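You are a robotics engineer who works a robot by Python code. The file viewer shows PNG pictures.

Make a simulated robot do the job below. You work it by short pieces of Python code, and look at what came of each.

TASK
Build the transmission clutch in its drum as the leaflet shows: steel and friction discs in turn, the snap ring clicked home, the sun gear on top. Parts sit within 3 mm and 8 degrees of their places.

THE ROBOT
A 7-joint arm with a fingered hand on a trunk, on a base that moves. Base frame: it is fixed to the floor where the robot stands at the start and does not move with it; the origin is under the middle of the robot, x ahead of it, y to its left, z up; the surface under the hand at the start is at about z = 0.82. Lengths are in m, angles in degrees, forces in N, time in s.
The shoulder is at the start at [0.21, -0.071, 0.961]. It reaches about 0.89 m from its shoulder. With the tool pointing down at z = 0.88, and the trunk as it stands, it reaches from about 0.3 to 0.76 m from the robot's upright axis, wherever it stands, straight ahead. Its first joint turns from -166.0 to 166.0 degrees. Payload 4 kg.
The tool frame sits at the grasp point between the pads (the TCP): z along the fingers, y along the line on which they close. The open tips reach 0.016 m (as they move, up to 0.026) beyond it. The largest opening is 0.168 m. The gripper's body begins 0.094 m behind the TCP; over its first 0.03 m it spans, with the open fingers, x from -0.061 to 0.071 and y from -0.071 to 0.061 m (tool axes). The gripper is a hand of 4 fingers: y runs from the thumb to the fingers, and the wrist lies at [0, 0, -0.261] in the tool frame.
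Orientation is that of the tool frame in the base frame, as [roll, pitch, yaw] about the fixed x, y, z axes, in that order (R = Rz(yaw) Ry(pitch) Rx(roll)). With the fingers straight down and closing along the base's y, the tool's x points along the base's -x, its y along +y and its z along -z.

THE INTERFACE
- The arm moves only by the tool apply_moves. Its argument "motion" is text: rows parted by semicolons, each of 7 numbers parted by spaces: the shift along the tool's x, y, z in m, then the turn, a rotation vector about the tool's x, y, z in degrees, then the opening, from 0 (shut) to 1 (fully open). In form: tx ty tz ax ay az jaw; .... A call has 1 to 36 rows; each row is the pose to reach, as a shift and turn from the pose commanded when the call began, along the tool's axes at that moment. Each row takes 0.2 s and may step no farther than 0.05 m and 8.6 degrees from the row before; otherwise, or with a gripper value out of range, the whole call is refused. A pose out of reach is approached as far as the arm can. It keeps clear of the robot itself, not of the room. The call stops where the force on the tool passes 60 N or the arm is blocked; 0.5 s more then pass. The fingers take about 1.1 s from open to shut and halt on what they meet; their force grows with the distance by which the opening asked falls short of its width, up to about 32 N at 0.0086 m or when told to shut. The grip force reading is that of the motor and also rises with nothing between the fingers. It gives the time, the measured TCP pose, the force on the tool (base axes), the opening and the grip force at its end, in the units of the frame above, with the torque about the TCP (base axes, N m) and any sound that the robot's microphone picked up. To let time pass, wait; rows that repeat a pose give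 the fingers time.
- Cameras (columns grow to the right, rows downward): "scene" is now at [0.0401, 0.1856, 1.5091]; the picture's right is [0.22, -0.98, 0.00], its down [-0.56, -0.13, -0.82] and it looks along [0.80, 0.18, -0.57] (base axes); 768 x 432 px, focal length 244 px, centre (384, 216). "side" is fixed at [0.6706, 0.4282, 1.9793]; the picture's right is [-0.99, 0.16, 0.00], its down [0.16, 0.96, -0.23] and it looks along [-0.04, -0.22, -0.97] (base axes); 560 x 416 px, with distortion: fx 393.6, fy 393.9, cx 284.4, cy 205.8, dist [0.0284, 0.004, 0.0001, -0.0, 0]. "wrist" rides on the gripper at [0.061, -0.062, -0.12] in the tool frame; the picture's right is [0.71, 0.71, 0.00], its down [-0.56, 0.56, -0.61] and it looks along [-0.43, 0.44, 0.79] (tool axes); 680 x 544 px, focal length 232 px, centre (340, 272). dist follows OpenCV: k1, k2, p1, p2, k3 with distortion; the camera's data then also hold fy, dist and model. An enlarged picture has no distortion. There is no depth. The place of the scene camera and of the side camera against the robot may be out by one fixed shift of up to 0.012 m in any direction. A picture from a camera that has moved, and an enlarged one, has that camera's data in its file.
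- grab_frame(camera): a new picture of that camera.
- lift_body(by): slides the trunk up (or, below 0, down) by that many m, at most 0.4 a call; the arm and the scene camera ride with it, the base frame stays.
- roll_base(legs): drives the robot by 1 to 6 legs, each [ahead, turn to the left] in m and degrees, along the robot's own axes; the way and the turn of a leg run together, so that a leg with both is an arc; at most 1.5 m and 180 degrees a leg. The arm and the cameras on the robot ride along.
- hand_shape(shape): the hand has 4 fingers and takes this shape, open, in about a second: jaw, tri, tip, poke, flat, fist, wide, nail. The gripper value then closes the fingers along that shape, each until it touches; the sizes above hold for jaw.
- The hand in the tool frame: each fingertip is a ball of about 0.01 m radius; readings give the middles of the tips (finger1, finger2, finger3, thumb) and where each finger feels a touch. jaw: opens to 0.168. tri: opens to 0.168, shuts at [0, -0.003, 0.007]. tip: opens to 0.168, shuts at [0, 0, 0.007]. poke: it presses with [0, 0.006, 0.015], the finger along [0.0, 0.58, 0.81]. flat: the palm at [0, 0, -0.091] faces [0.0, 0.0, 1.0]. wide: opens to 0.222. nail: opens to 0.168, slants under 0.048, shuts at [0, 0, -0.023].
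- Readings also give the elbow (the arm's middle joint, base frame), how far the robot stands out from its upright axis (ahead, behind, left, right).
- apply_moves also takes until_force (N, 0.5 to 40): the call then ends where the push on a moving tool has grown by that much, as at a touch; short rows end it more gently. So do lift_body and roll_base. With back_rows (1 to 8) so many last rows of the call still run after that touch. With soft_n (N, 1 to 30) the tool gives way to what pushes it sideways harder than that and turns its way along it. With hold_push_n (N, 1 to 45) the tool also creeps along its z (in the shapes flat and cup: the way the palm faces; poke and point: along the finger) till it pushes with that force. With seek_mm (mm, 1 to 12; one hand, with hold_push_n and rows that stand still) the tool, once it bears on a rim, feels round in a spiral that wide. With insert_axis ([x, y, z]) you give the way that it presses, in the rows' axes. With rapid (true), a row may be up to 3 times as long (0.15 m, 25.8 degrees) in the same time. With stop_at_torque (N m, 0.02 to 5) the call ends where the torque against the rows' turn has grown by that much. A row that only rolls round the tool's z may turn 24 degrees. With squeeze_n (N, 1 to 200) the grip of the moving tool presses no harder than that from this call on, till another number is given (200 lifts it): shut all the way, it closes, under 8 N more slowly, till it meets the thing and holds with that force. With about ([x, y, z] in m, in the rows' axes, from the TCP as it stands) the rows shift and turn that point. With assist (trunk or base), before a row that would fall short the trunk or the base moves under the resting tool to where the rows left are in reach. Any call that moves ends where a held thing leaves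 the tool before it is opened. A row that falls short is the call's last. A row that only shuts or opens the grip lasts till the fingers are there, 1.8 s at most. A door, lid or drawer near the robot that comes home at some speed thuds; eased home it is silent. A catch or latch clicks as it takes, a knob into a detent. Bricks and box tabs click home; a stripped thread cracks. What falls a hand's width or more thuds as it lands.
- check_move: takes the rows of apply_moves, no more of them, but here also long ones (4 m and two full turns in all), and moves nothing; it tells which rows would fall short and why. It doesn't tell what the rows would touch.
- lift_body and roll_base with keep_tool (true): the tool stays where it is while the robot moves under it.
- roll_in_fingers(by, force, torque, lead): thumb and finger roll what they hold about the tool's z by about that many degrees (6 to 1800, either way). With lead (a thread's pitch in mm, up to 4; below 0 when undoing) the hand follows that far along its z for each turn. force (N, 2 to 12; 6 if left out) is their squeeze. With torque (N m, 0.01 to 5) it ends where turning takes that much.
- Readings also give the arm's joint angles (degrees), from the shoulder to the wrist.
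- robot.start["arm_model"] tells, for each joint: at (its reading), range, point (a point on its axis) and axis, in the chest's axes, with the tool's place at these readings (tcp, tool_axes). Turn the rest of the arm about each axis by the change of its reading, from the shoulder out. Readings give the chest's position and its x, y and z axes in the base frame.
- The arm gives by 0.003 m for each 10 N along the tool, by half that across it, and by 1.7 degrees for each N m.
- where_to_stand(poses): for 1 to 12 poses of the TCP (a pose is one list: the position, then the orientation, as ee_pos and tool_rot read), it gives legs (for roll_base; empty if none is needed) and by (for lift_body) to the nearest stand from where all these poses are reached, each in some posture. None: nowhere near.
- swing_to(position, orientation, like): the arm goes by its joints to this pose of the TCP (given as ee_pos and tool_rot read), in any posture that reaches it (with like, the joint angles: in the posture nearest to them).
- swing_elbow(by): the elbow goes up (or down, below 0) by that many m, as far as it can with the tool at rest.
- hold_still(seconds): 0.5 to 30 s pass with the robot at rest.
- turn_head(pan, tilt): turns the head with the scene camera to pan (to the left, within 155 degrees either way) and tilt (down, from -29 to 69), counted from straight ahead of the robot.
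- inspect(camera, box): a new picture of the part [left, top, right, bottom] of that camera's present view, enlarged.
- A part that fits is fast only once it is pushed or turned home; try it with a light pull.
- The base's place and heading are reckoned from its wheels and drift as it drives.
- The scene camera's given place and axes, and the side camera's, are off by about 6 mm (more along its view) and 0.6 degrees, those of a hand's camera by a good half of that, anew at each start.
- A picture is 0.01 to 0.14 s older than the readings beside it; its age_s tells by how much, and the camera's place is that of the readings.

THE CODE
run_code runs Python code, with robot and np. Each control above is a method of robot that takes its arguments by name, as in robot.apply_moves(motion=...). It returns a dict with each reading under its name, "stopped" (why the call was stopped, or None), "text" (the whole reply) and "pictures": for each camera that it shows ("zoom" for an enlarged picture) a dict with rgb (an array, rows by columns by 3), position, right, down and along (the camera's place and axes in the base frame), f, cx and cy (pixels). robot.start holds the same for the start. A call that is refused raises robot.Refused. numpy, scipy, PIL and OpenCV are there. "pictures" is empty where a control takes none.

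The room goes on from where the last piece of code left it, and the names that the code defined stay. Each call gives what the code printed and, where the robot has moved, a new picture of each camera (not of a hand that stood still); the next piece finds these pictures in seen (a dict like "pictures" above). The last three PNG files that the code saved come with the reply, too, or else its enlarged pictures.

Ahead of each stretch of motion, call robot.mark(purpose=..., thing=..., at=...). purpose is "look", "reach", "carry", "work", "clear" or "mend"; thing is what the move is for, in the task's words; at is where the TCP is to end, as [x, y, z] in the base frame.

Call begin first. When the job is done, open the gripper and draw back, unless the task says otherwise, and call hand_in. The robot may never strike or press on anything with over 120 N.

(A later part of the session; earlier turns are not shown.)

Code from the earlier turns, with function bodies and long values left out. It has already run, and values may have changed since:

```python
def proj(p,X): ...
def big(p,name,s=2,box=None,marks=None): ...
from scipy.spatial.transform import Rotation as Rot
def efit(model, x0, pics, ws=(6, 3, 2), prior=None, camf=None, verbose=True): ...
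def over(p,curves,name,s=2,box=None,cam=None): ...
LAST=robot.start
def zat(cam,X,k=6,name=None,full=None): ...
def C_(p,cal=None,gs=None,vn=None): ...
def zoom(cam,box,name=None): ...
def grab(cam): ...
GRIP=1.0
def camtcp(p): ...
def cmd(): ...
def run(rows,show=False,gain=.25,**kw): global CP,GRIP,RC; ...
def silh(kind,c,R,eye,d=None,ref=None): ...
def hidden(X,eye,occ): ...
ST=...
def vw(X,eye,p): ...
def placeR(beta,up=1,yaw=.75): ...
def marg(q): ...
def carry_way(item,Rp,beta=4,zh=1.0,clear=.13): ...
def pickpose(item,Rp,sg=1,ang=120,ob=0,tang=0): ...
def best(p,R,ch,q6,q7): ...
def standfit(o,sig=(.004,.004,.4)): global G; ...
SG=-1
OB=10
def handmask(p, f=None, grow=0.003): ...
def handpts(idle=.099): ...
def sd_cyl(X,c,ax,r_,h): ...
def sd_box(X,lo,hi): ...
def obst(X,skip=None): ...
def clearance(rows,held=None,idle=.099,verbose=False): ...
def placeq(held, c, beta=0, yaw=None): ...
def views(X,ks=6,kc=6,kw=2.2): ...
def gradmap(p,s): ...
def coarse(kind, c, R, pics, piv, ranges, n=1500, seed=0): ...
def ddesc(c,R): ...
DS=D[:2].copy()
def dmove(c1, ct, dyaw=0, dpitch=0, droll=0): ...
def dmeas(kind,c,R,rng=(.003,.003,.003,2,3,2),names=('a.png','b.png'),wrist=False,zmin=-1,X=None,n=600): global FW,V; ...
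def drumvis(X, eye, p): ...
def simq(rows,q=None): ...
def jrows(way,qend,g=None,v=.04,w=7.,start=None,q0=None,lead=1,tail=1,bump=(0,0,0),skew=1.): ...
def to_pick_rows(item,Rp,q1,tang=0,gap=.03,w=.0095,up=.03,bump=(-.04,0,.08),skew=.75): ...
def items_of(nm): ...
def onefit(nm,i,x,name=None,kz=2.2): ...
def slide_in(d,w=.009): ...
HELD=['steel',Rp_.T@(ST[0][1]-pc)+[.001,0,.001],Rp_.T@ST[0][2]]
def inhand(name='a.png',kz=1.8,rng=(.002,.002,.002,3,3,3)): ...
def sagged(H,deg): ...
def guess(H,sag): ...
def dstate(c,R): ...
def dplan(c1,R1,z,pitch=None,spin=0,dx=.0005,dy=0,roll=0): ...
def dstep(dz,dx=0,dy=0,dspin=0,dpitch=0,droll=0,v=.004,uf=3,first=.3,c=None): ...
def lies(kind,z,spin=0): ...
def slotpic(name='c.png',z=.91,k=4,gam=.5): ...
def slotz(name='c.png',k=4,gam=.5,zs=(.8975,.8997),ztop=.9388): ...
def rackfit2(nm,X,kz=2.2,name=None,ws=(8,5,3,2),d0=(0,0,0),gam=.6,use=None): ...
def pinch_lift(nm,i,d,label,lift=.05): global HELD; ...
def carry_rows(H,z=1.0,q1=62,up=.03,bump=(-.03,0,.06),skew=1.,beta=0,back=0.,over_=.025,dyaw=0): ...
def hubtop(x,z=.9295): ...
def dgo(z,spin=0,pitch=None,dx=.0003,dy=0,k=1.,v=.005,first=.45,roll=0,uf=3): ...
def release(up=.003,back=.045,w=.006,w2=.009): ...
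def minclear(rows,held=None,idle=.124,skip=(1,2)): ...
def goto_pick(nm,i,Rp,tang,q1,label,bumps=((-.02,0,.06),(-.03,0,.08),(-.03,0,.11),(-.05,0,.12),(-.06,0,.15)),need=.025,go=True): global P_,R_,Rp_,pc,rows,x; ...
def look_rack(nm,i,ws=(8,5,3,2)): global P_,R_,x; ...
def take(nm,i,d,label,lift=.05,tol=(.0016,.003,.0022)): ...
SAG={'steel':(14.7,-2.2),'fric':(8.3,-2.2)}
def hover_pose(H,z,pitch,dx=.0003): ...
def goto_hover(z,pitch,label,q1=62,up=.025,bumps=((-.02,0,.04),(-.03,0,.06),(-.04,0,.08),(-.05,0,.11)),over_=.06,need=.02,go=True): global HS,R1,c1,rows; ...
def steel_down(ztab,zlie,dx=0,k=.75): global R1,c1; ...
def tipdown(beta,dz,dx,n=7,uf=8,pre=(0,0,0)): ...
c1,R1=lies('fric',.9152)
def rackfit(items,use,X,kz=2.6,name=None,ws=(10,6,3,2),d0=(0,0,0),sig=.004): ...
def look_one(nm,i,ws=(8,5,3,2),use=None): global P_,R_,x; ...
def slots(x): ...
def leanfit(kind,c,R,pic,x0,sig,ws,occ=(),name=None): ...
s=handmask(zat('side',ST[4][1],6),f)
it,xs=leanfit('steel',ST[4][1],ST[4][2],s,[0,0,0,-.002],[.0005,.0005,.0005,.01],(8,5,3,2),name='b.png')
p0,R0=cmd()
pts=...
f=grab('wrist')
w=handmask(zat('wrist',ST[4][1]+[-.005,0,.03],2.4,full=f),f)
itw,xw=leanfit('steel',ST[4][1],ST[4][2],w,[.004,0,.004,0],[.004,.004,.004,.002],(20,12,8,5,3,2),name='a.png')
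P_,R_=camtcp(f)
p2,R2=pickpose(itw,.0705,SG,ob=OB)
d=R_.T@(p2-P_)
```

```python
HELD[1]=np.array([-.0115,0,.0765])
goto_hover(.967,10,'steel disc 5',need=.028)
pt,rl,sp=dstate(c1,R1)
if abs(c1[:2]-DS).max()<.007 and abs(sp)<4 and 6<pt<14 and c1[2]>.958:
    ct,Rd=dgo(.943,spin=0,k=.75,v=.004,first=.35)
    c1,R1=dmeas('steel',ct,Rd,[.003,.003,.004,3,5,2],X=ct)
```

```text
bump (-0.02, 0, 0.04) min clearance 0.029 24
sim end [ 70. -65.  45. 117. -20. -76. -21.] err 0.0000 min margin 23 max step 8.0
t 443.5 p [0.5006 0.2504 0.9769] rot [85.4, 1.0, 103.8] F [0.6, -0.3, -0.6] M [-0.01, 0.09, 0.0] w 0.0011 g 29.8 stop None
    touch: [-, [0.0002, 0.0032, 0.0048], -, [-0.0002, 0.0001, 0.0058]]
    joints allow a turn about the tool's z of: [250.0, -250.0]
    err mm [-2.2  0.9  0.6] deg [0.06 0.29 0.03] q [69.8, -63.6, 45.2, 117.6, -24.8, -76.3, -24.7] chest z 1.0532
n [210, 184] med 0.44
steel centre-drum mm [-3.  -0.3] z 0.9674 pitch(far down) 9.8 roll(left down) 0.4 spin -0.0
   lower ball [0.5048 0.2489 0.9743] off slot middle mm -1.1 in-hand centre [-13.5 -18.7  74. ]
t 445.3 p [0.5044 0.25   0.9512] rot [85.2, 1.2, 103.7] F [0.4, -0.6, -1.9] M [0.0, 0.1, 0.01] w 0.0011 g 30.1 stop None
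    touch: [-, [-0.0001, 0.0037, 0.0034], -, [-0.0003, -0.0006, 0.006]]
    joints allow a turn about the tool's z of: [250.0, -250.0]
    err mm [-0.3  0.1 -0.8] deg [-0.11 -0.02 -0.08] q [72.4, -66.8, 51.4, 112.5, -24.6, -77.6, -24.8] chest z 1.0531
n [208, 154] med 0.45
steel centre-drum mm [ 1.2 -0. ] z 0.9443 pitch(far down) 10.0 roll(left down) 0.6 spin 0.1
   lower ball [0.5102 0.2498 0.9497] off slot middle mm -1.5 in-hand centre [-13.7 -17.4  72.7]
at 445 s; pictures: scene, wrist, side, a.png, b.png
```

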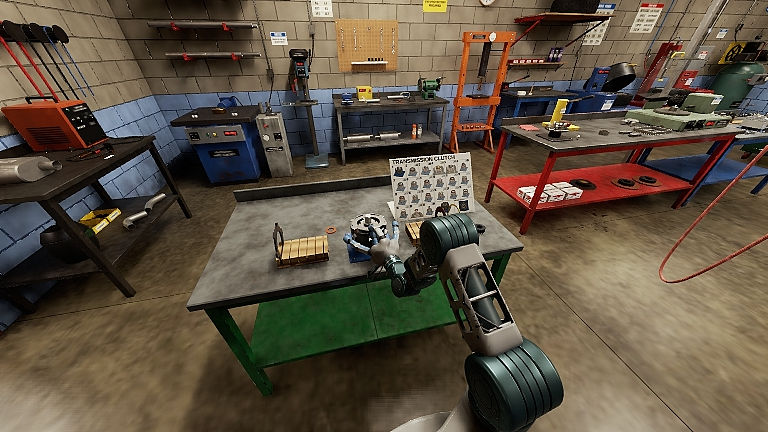

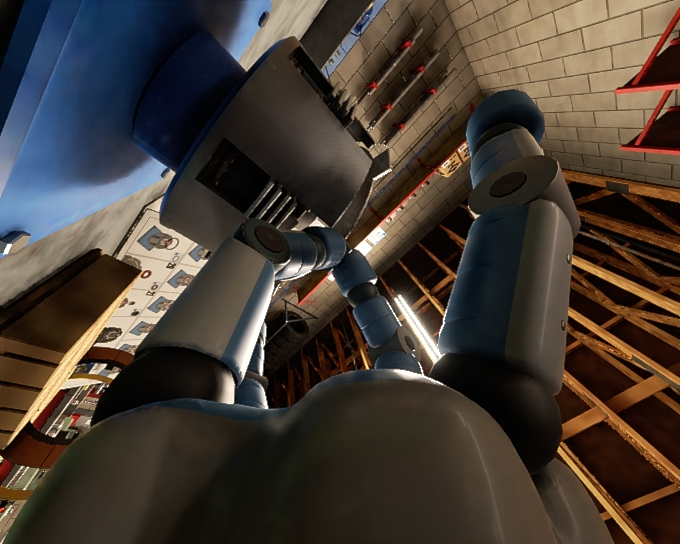

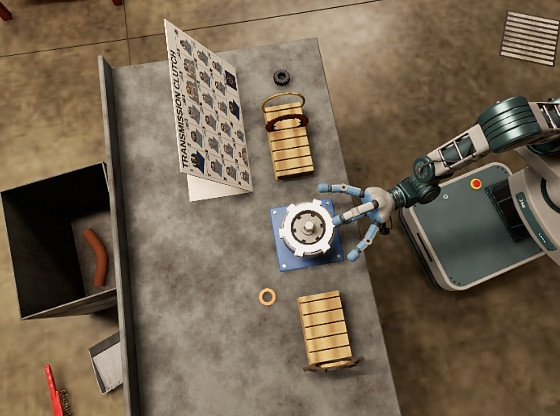

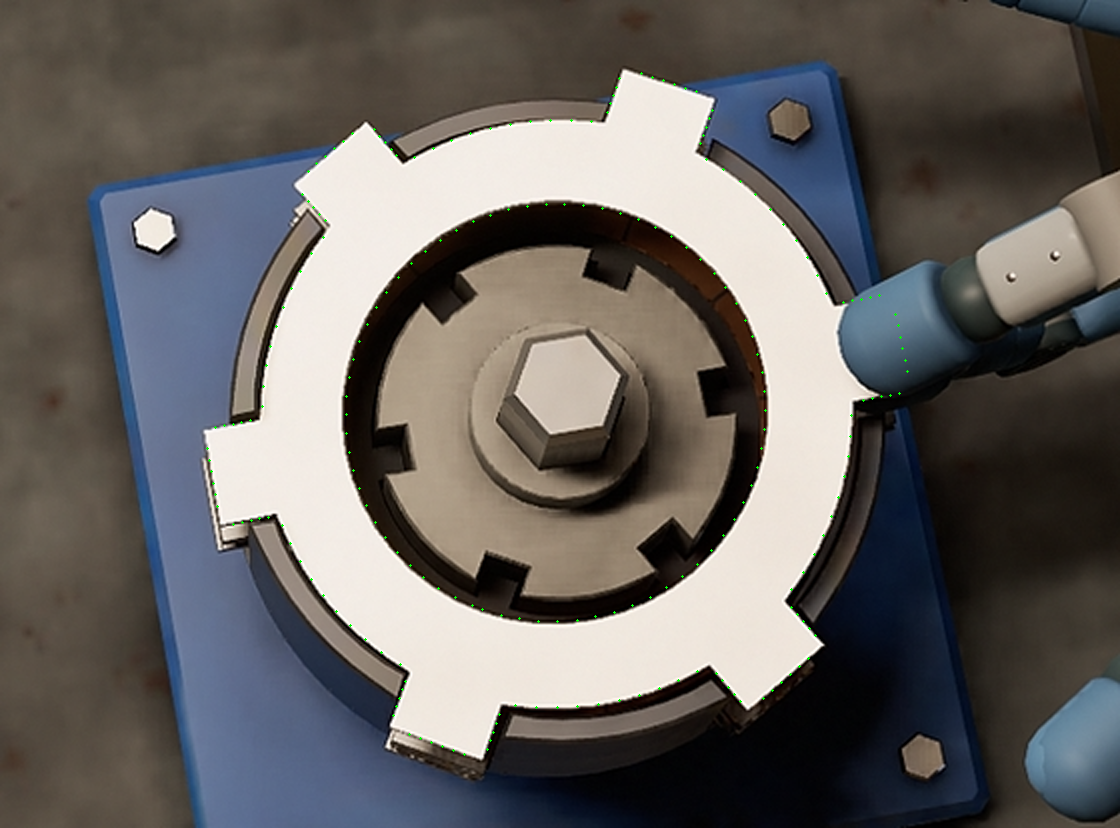

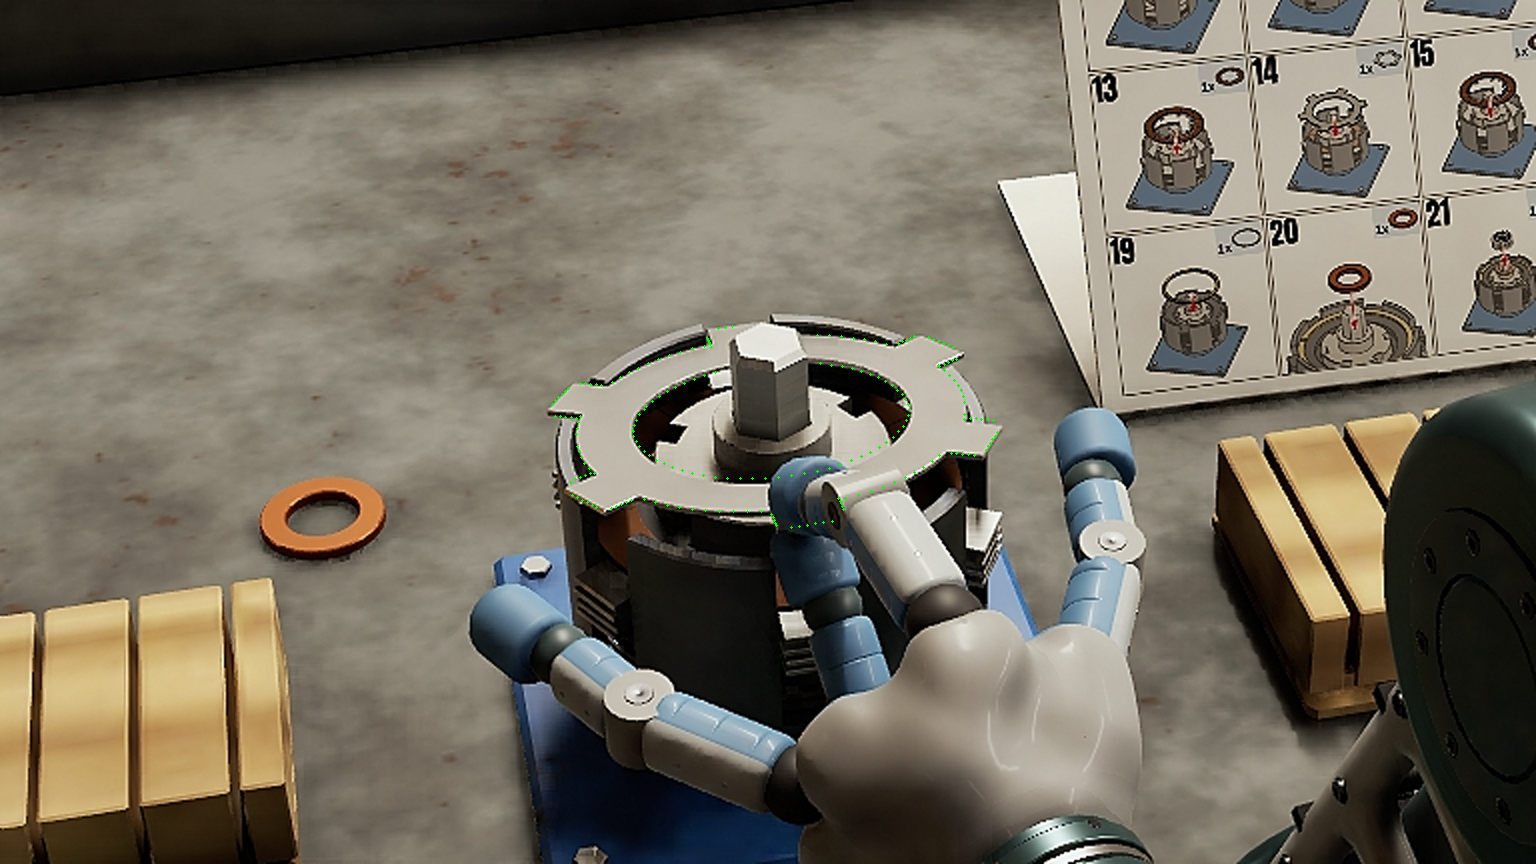

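```python
steel_down(.9139,.9177,dx=0,k=.7)
```

```text
t 446.5 p [0.5044 0.249  0.9381] rot [85.1, 1.1, 103.8] F [-0.6, 0.9, -1.1] M [-0.01, 0.1, 0.02] w 0.0012 g 30.1 stop None
    touch: [-, [0.0006, 0.0031, 0.0038], -, [0.0004, 0.0005, 0.0054]]
    joints allow a turn about the tool's z of: [250.0, -250.0]
    err mm [ 0.6 -1.  -0.2] deg [ 0.04 -0.09  0.1 ] q [74.2, -68.9, 54.5, 109.9, -24.5, -78.2, -24.8] chest z 1.0531
n [180, 136] med 0.48
steel centre-drum mm [0.8 0.4] z 0.9307 pitch(far down) 9.5 roll(left down) 0.3 spin 0.4
   lower ball [0.5086 0.2492 0.9364] off slot middle mm -1.7 in-hand centre [-13.1 -17.8  74.1]
t 448.8 p [0.4712 0.2467 0.941 ] rot [85.0, 1.1, 103.8] F [0.1, 0.5, 0.0] M [0.01, 0.0, 0.03] w 0.009 g 0.1 stop None
    joints allow a turn about the tool's z of: [250.0, -230.0]
    err mm [ 2.   1.8 -0.2] deg [ 0.05 -0.16  0.07] q [80.2, -77.3, 53.9, 113.9, -19.3, -82.3, -20.1] chest z 1.0604
    tips [[0.1222, 0.0002, -0.0107], [-0.0003, 0.0132, 0.0072], [-0.1218, -0.0005, -0.0113], [0.0002, -0.0142, 0.0056]]
n [182, 102] med 0.44
steel centre-drum mm [-0.3  0.8] z 0.9174 pitch(far down) 0.1 roll(left down) 0.1 spin -0.1
   lower ball [0.4757 0.2464 0.9307] off slot middle mm 3.1 in-hand centre [-16.3 -36.7 105.4]
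at 449 s; pictures: scene, wrist, side, a.png, b.png, c.png
```

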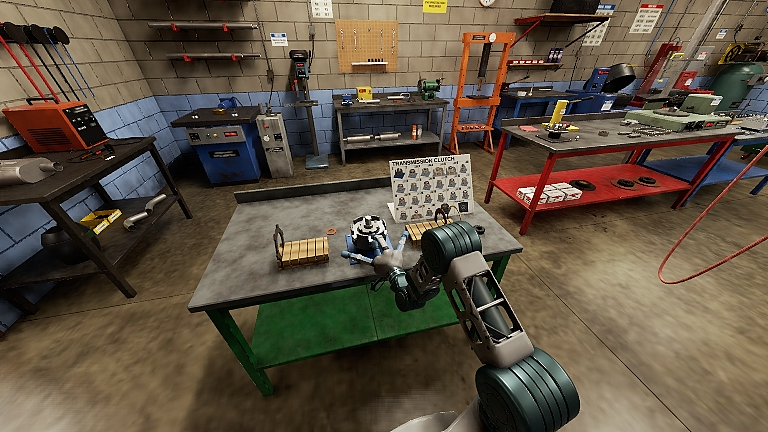

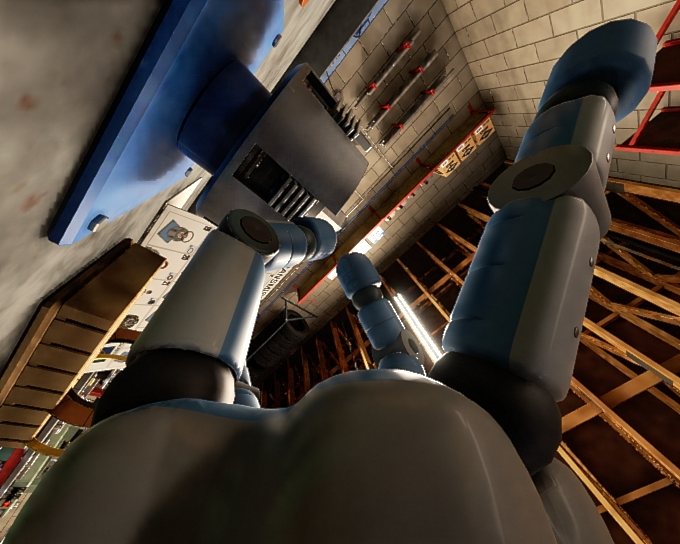

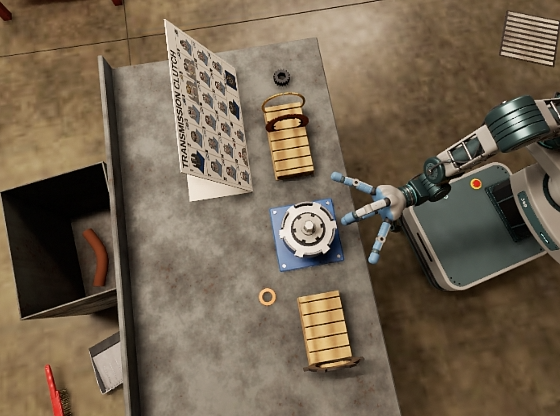

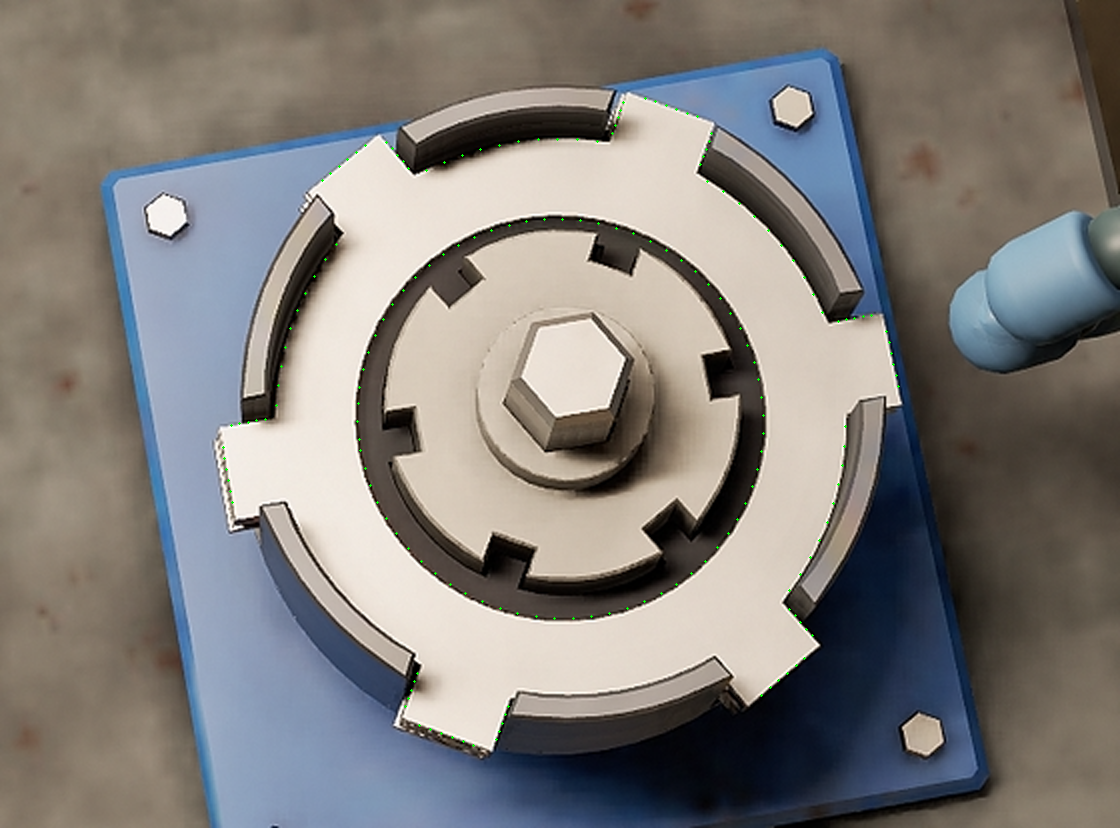

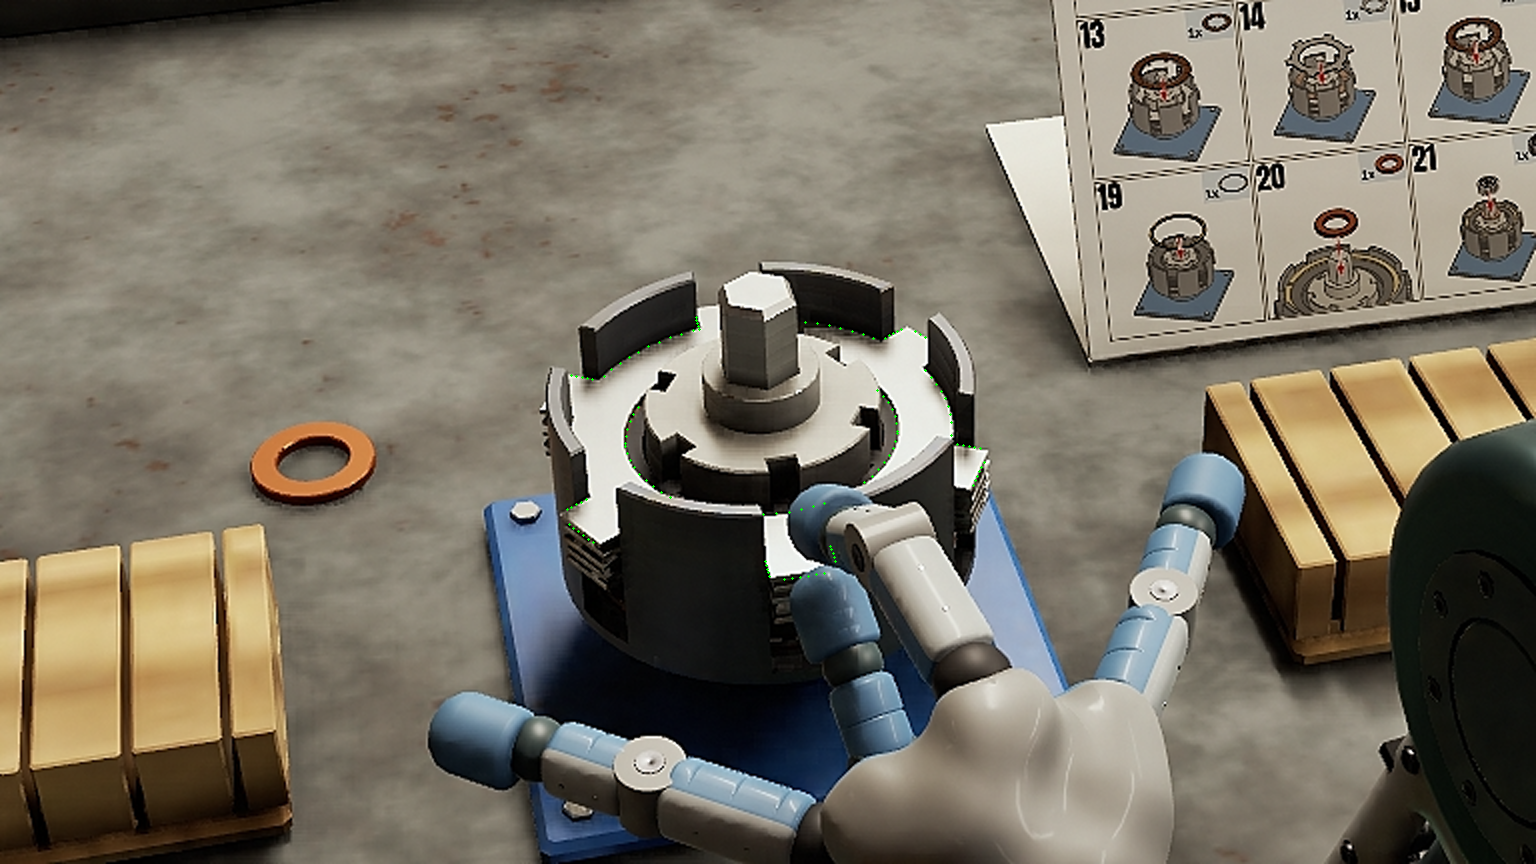

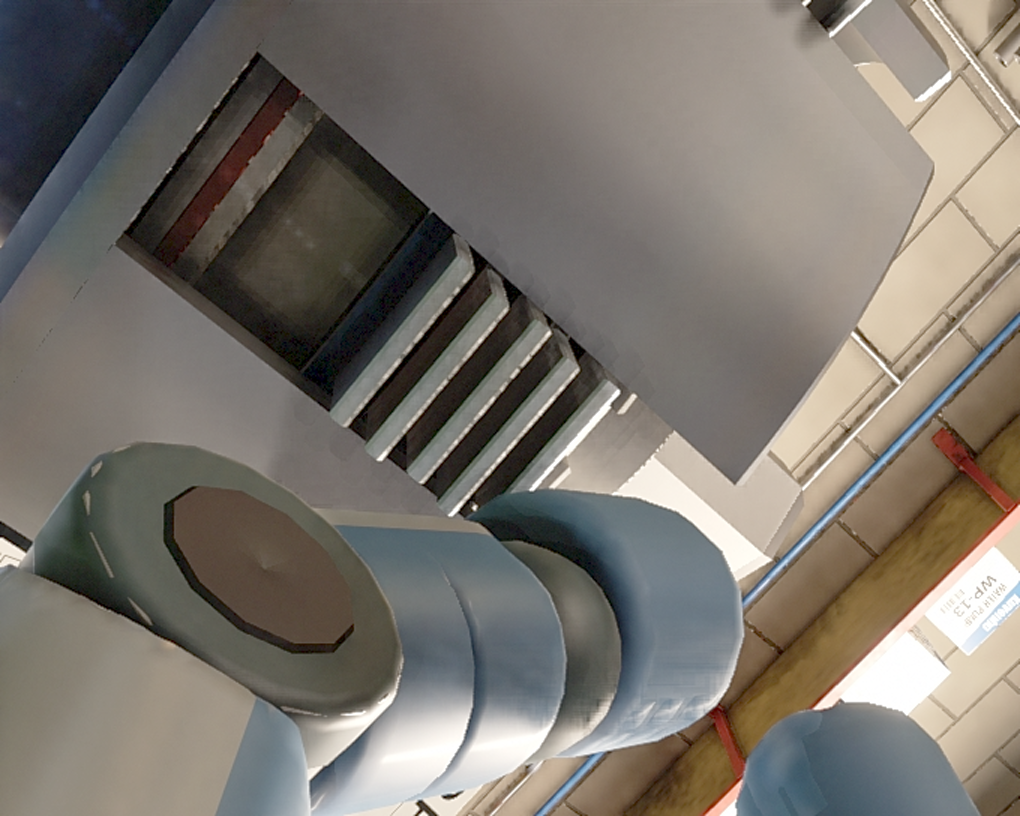

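```python
rackfit.__defaults__=rackfit.__defaults__[:-1]+(.0006,)
d=goto_pick('F',4,.0595,-.002,56,'friction disc 5')
```

```text
bump (-0.02, 0, 0.06) min clearance 0.035 19
sim end [ 60. -16.  39.  72. -23.  31.  78.] err 0.0000 min margin 24 max step 9.0
t 453.2 p [ 0.5306 -0.0732  0.9758] rot [179.9, -39.9, 1.7] F [-1.2, -0.2, -0.3] M [0.02, 0.03, 0.04] w 0.0094 g 0.0 stop None
    joints allow a turn about the tool's z of: [90.0, -250.0]
    err mm [-2.2 -1.1 -1.6] deg [-0.08  0.1  -0.08] q [55.5, -9.9, 37.7, 74.0, -24.0, 30.8, 76.4] chest z 1.0604
n [165] med 0.46
rack shift mm [1.6 0.5 1.5] tcp(cam) [ 0.5319 -0.0742  0.9757]
target in tool mm [ 1.4 -1.9 29.6]
at 453 s; pictures: scene, wrist, side, a.png
```

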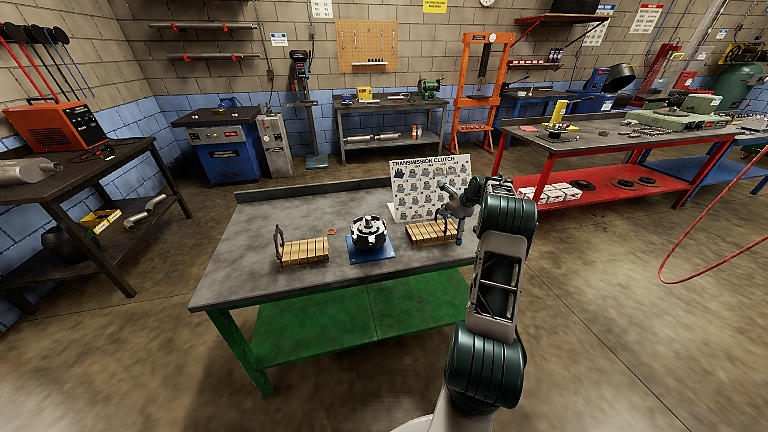

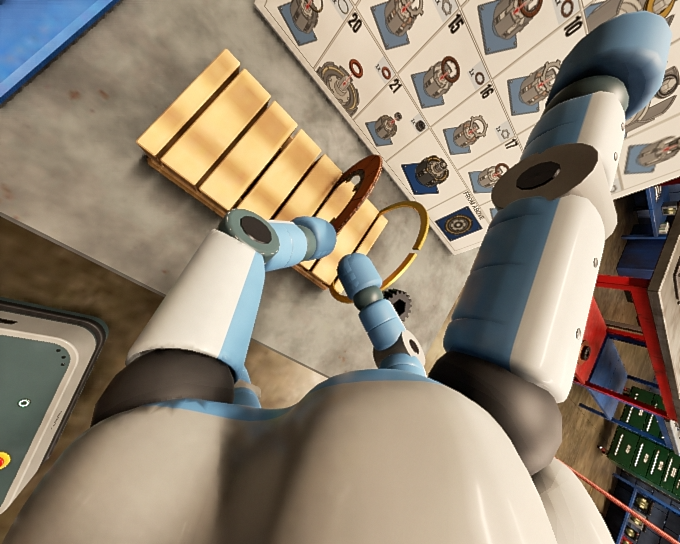

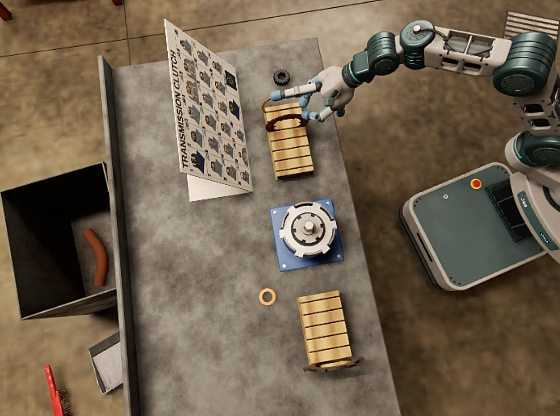

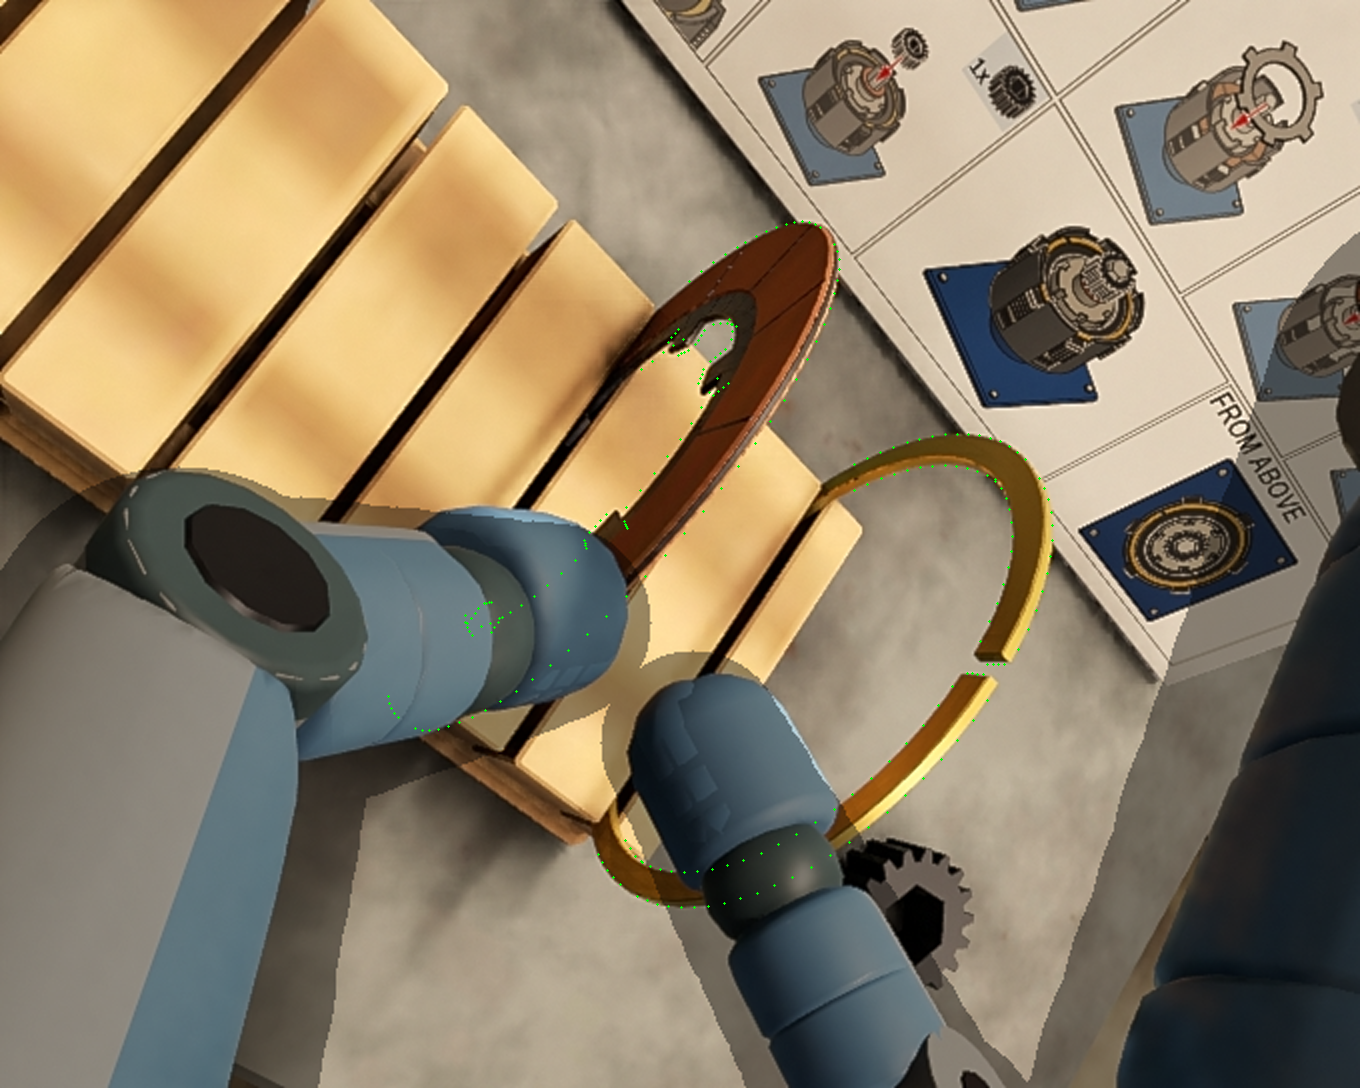

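```python
z1=zoom('wrist',[405,180,518,270]);big(z1,'a.png',2)
z2=zoom('wrist',[355,100,468,200]);big(z2,'b.png',2)
z3=zoom('wrist',[275,0,395,125]);big(z3,'c.png',2)
```

```text
at 453 s; pictures: a.png, b.png, c.png
```

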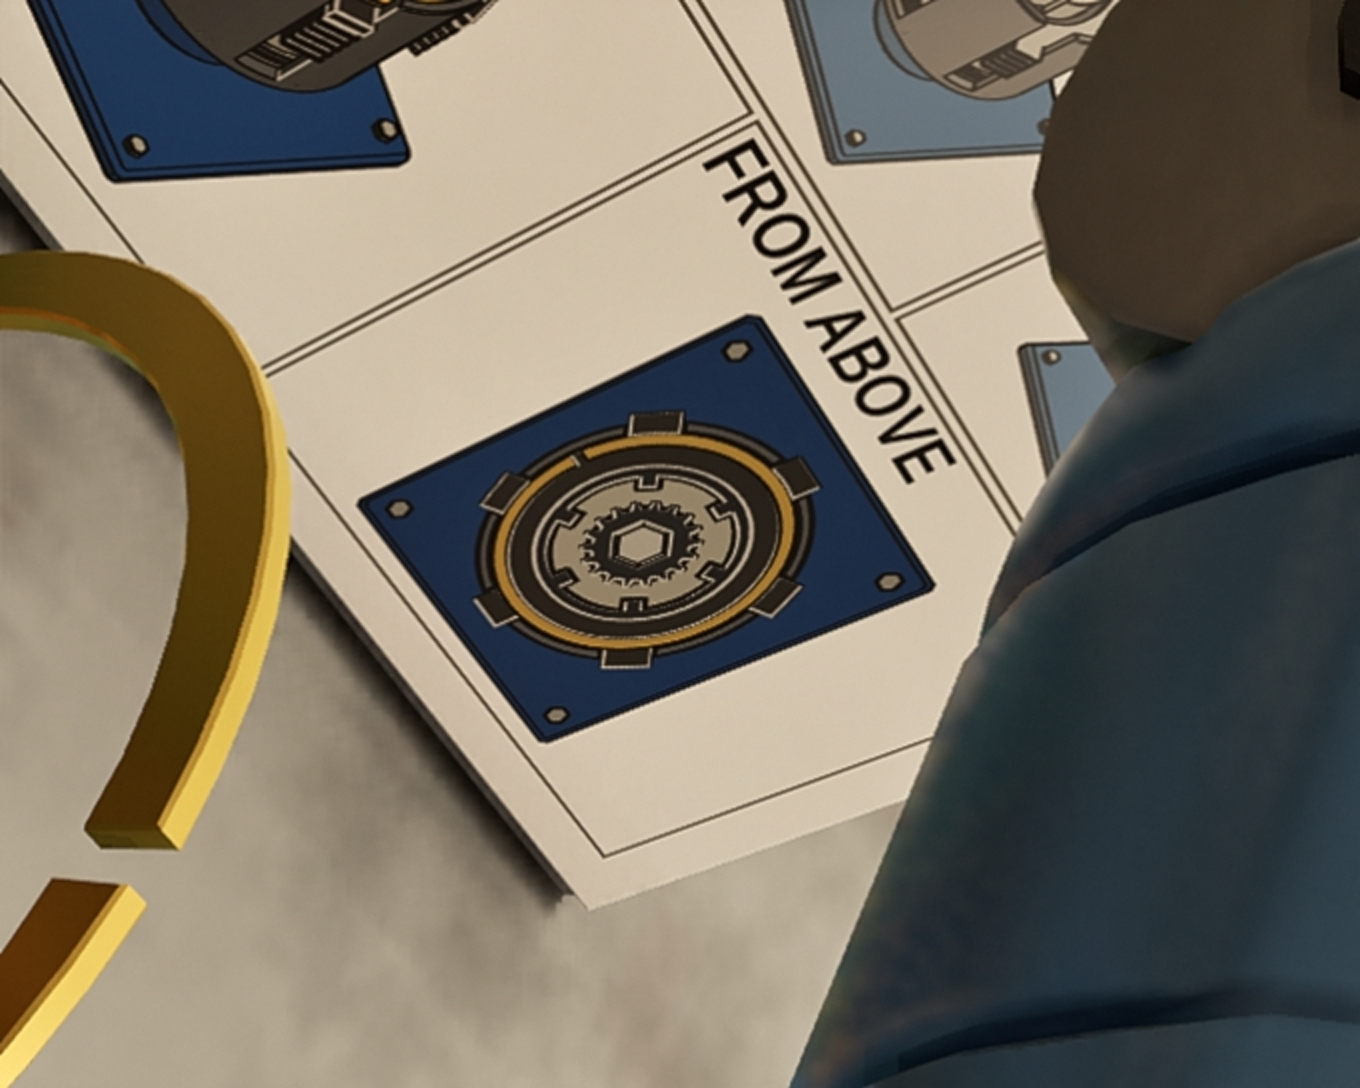

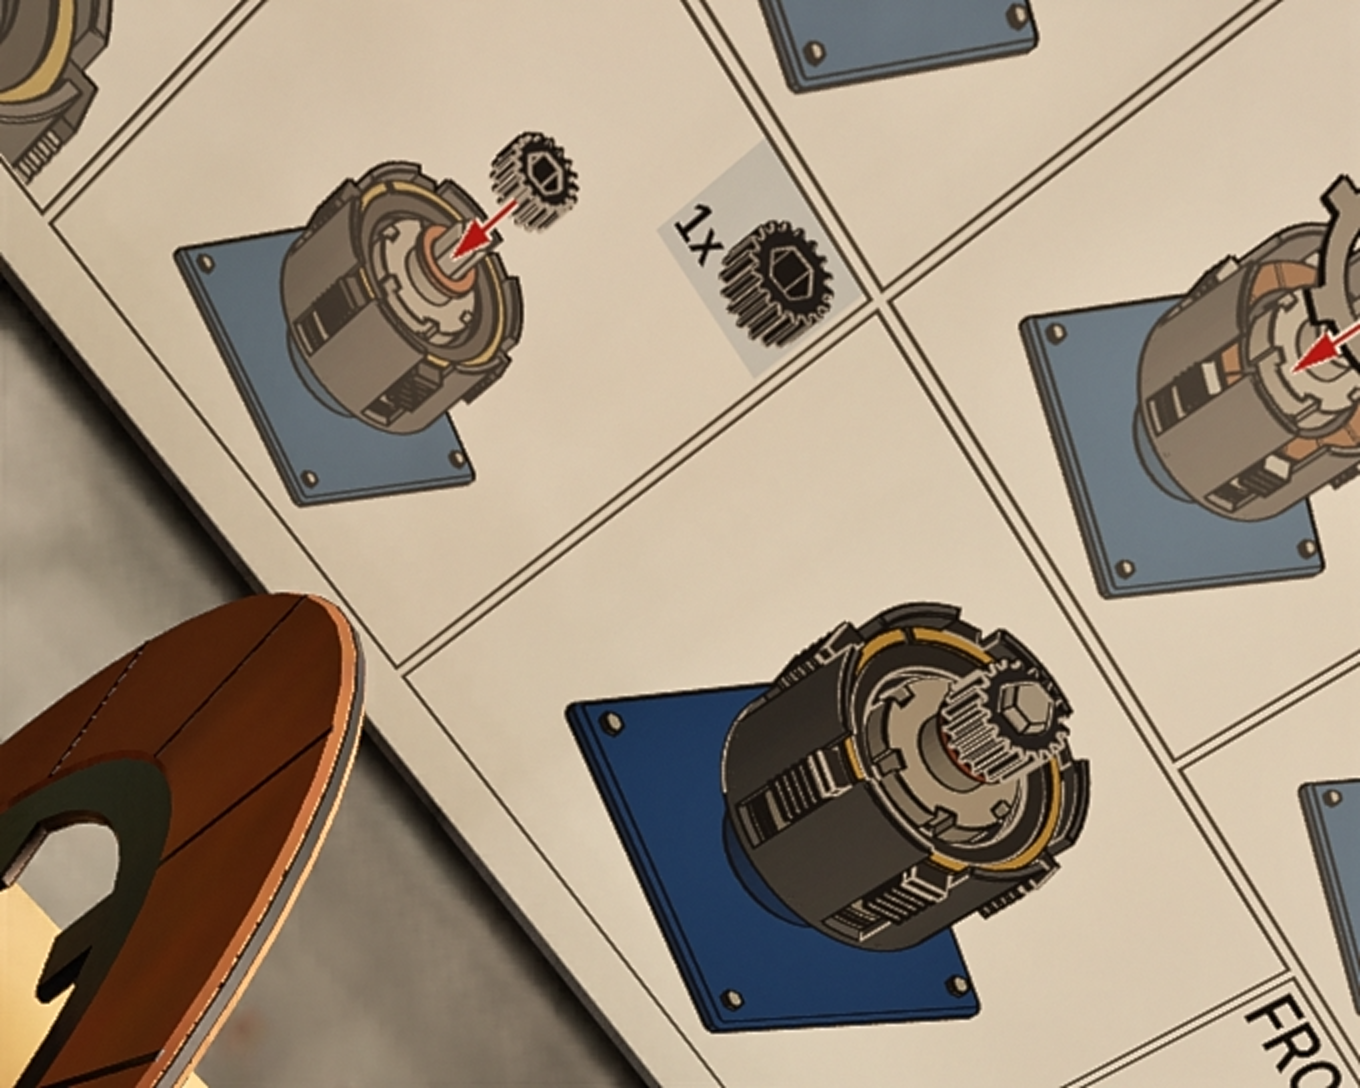

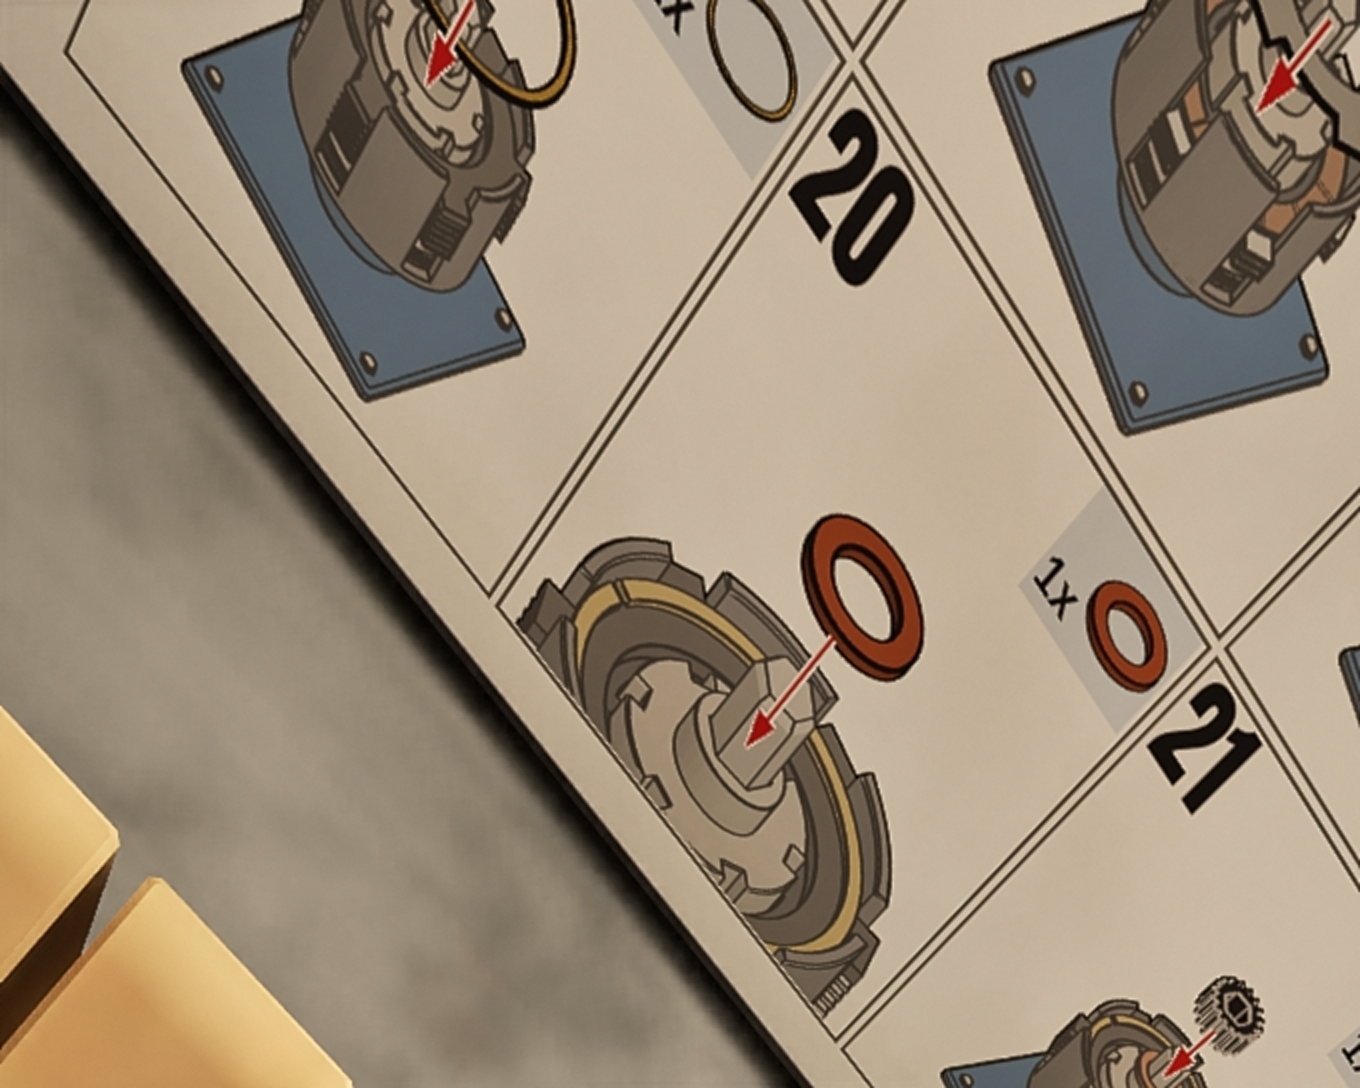

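```python
r=take('F',4,d,'friction disc 5',.05,tol=(.002,.003,.003))
SAG['fric']=(9.3,-2.0);hover_pose.__defaults__=(.0015,)
if r and LAST['grip_force']>20:
    goto_hover(.968,16,'friction disc 5',up=.02,need=.028)
```

```text
t 455.1 p [ 0.5519 -0.0724  0.9535] rot [179.9, -39.9, 1.7] F [1.0, 0.0, 0.5] M [-0.02, -0.02, 0.02] w 0.0094 g 0.1 stop None
    joints allow a turn about the tool's z of: [90.0, -250.0]
    err mm [ 0.5 -0.4  0.1] deg [-0.02  0.01 -0.07] q [53.8, -9.2, 42.9, 69.7, -23.1, 29.8, 76.3] chest z 1.0604
    tips [[0.1241, 0.0004, -0.0123], [-0.0002, 0.0139, 0.0064], [-0.1244, -0.0005, -0.0135], [-0.0002, -0.0142, 0.0068]]
n [172] med 0.56
rack shift mm [2.3 2.7 3.5] tcp(cam) [ 0.552  -0.07    0.9551]
target in tool mm [ 1.  -0.2 -0.1]
t 456.4 p [ 0.552  -0.0724  0.9532] rot [179.9, -39.9, 1.7] F [0.4, -0.2, 0.4] M [-0.01, 0.04, -0.01] w 0.0 g 29.5 stop None
    mean force: [0.09, 0.0, 0.14]
    touch: [-, [0.0006, 0.0006, 0.0051], -, [-0.0006, -0.001, 0.0053]]
    joints allow a turn about the tool's z of: [90.0, -250.0]
    err mm [ 0.5 -0.3 -0.2] deg [-0.02  0.01 -0.05] q [53.8, -9.2, 42.9, 69.7, -23.0, 29.8, 76.3] chest z 1.0604
    tips [[0.1122, -0.0003, -0.0039], [-0.0006, 0.006, 0.0057], [-0.1124, 0.0003, -0.0028], [0.0003, -0.0072, 0.0042]]
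held centre [-11.3  -0.   64.8]
t 457.8 p [ 0.5515 -0.0728  1.0035] rot [179.9, -39.9, 1.8] F [-0.6, -0.3, -0.8] M [0.02, 0.02, 0.01] w 0.0 g 29.4 stop None
    touch: [-, [-0.0003, 0.0011, 0.0058], -, [0.0009, -0.0014, 0.0051]]
    joints allow a turn about the tool's z of: [90.0, -260.0]
    err mm [-0.2 -0.6  0.1] deg [-0.01  0.01  0.06] q [53.0, -7.6, 40.8, 62.8, -26.1, 38.2, 80.6] chest z 1.0604
    tips [[0.0986, 0.0002, 0.0046], [-0.0006, 0.006, 0.0057], [-0.0989, -0.0006, 0.0043], [0.0003, -0.0072, 0.0042]]
bump (-0.02, 0, 0.04) min clearance 0.042 22
sim end [ 57. -50.  33. 125. -13. -60. -11.] err 0.0000 min margin 21 max step 6.0
t 462.7 p [0.5178 0.254  0.9859] rot [96.3, -1.8, 103.6] F [-0.6, 0.5, -1.6] M [-0.03, 0.08, -0.03] w 0.0 g 30.0 stop None
    touch: [-, [0.0007, 0.0022, 0.005], -, [0.0002, -0.001, 0.0061]]
    joints allow a turn about the tool's z of: [240.0, -170.0]
    err mm [0.  2.5 3.3] deg [ 0.37 -0.16  0.06] q [55.7, -48.9, 32.3, 125.1, -12.7, -60.3, -9.9] chest z 1.0609
n [209, 129] med 0.34
fric centre-drum mm [2.  2.7] z 0.9722 pitch(far down) 14.3 roll(left down) -0.1 spin 0.3
   lower ball [0.5202 0.2547 0.9816] off slot middle mm 1.1 in-hand centre [-13.3  -9.5  63.7]
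at 463 s; pictures: scene, wrist, side, a.png, b.png
```

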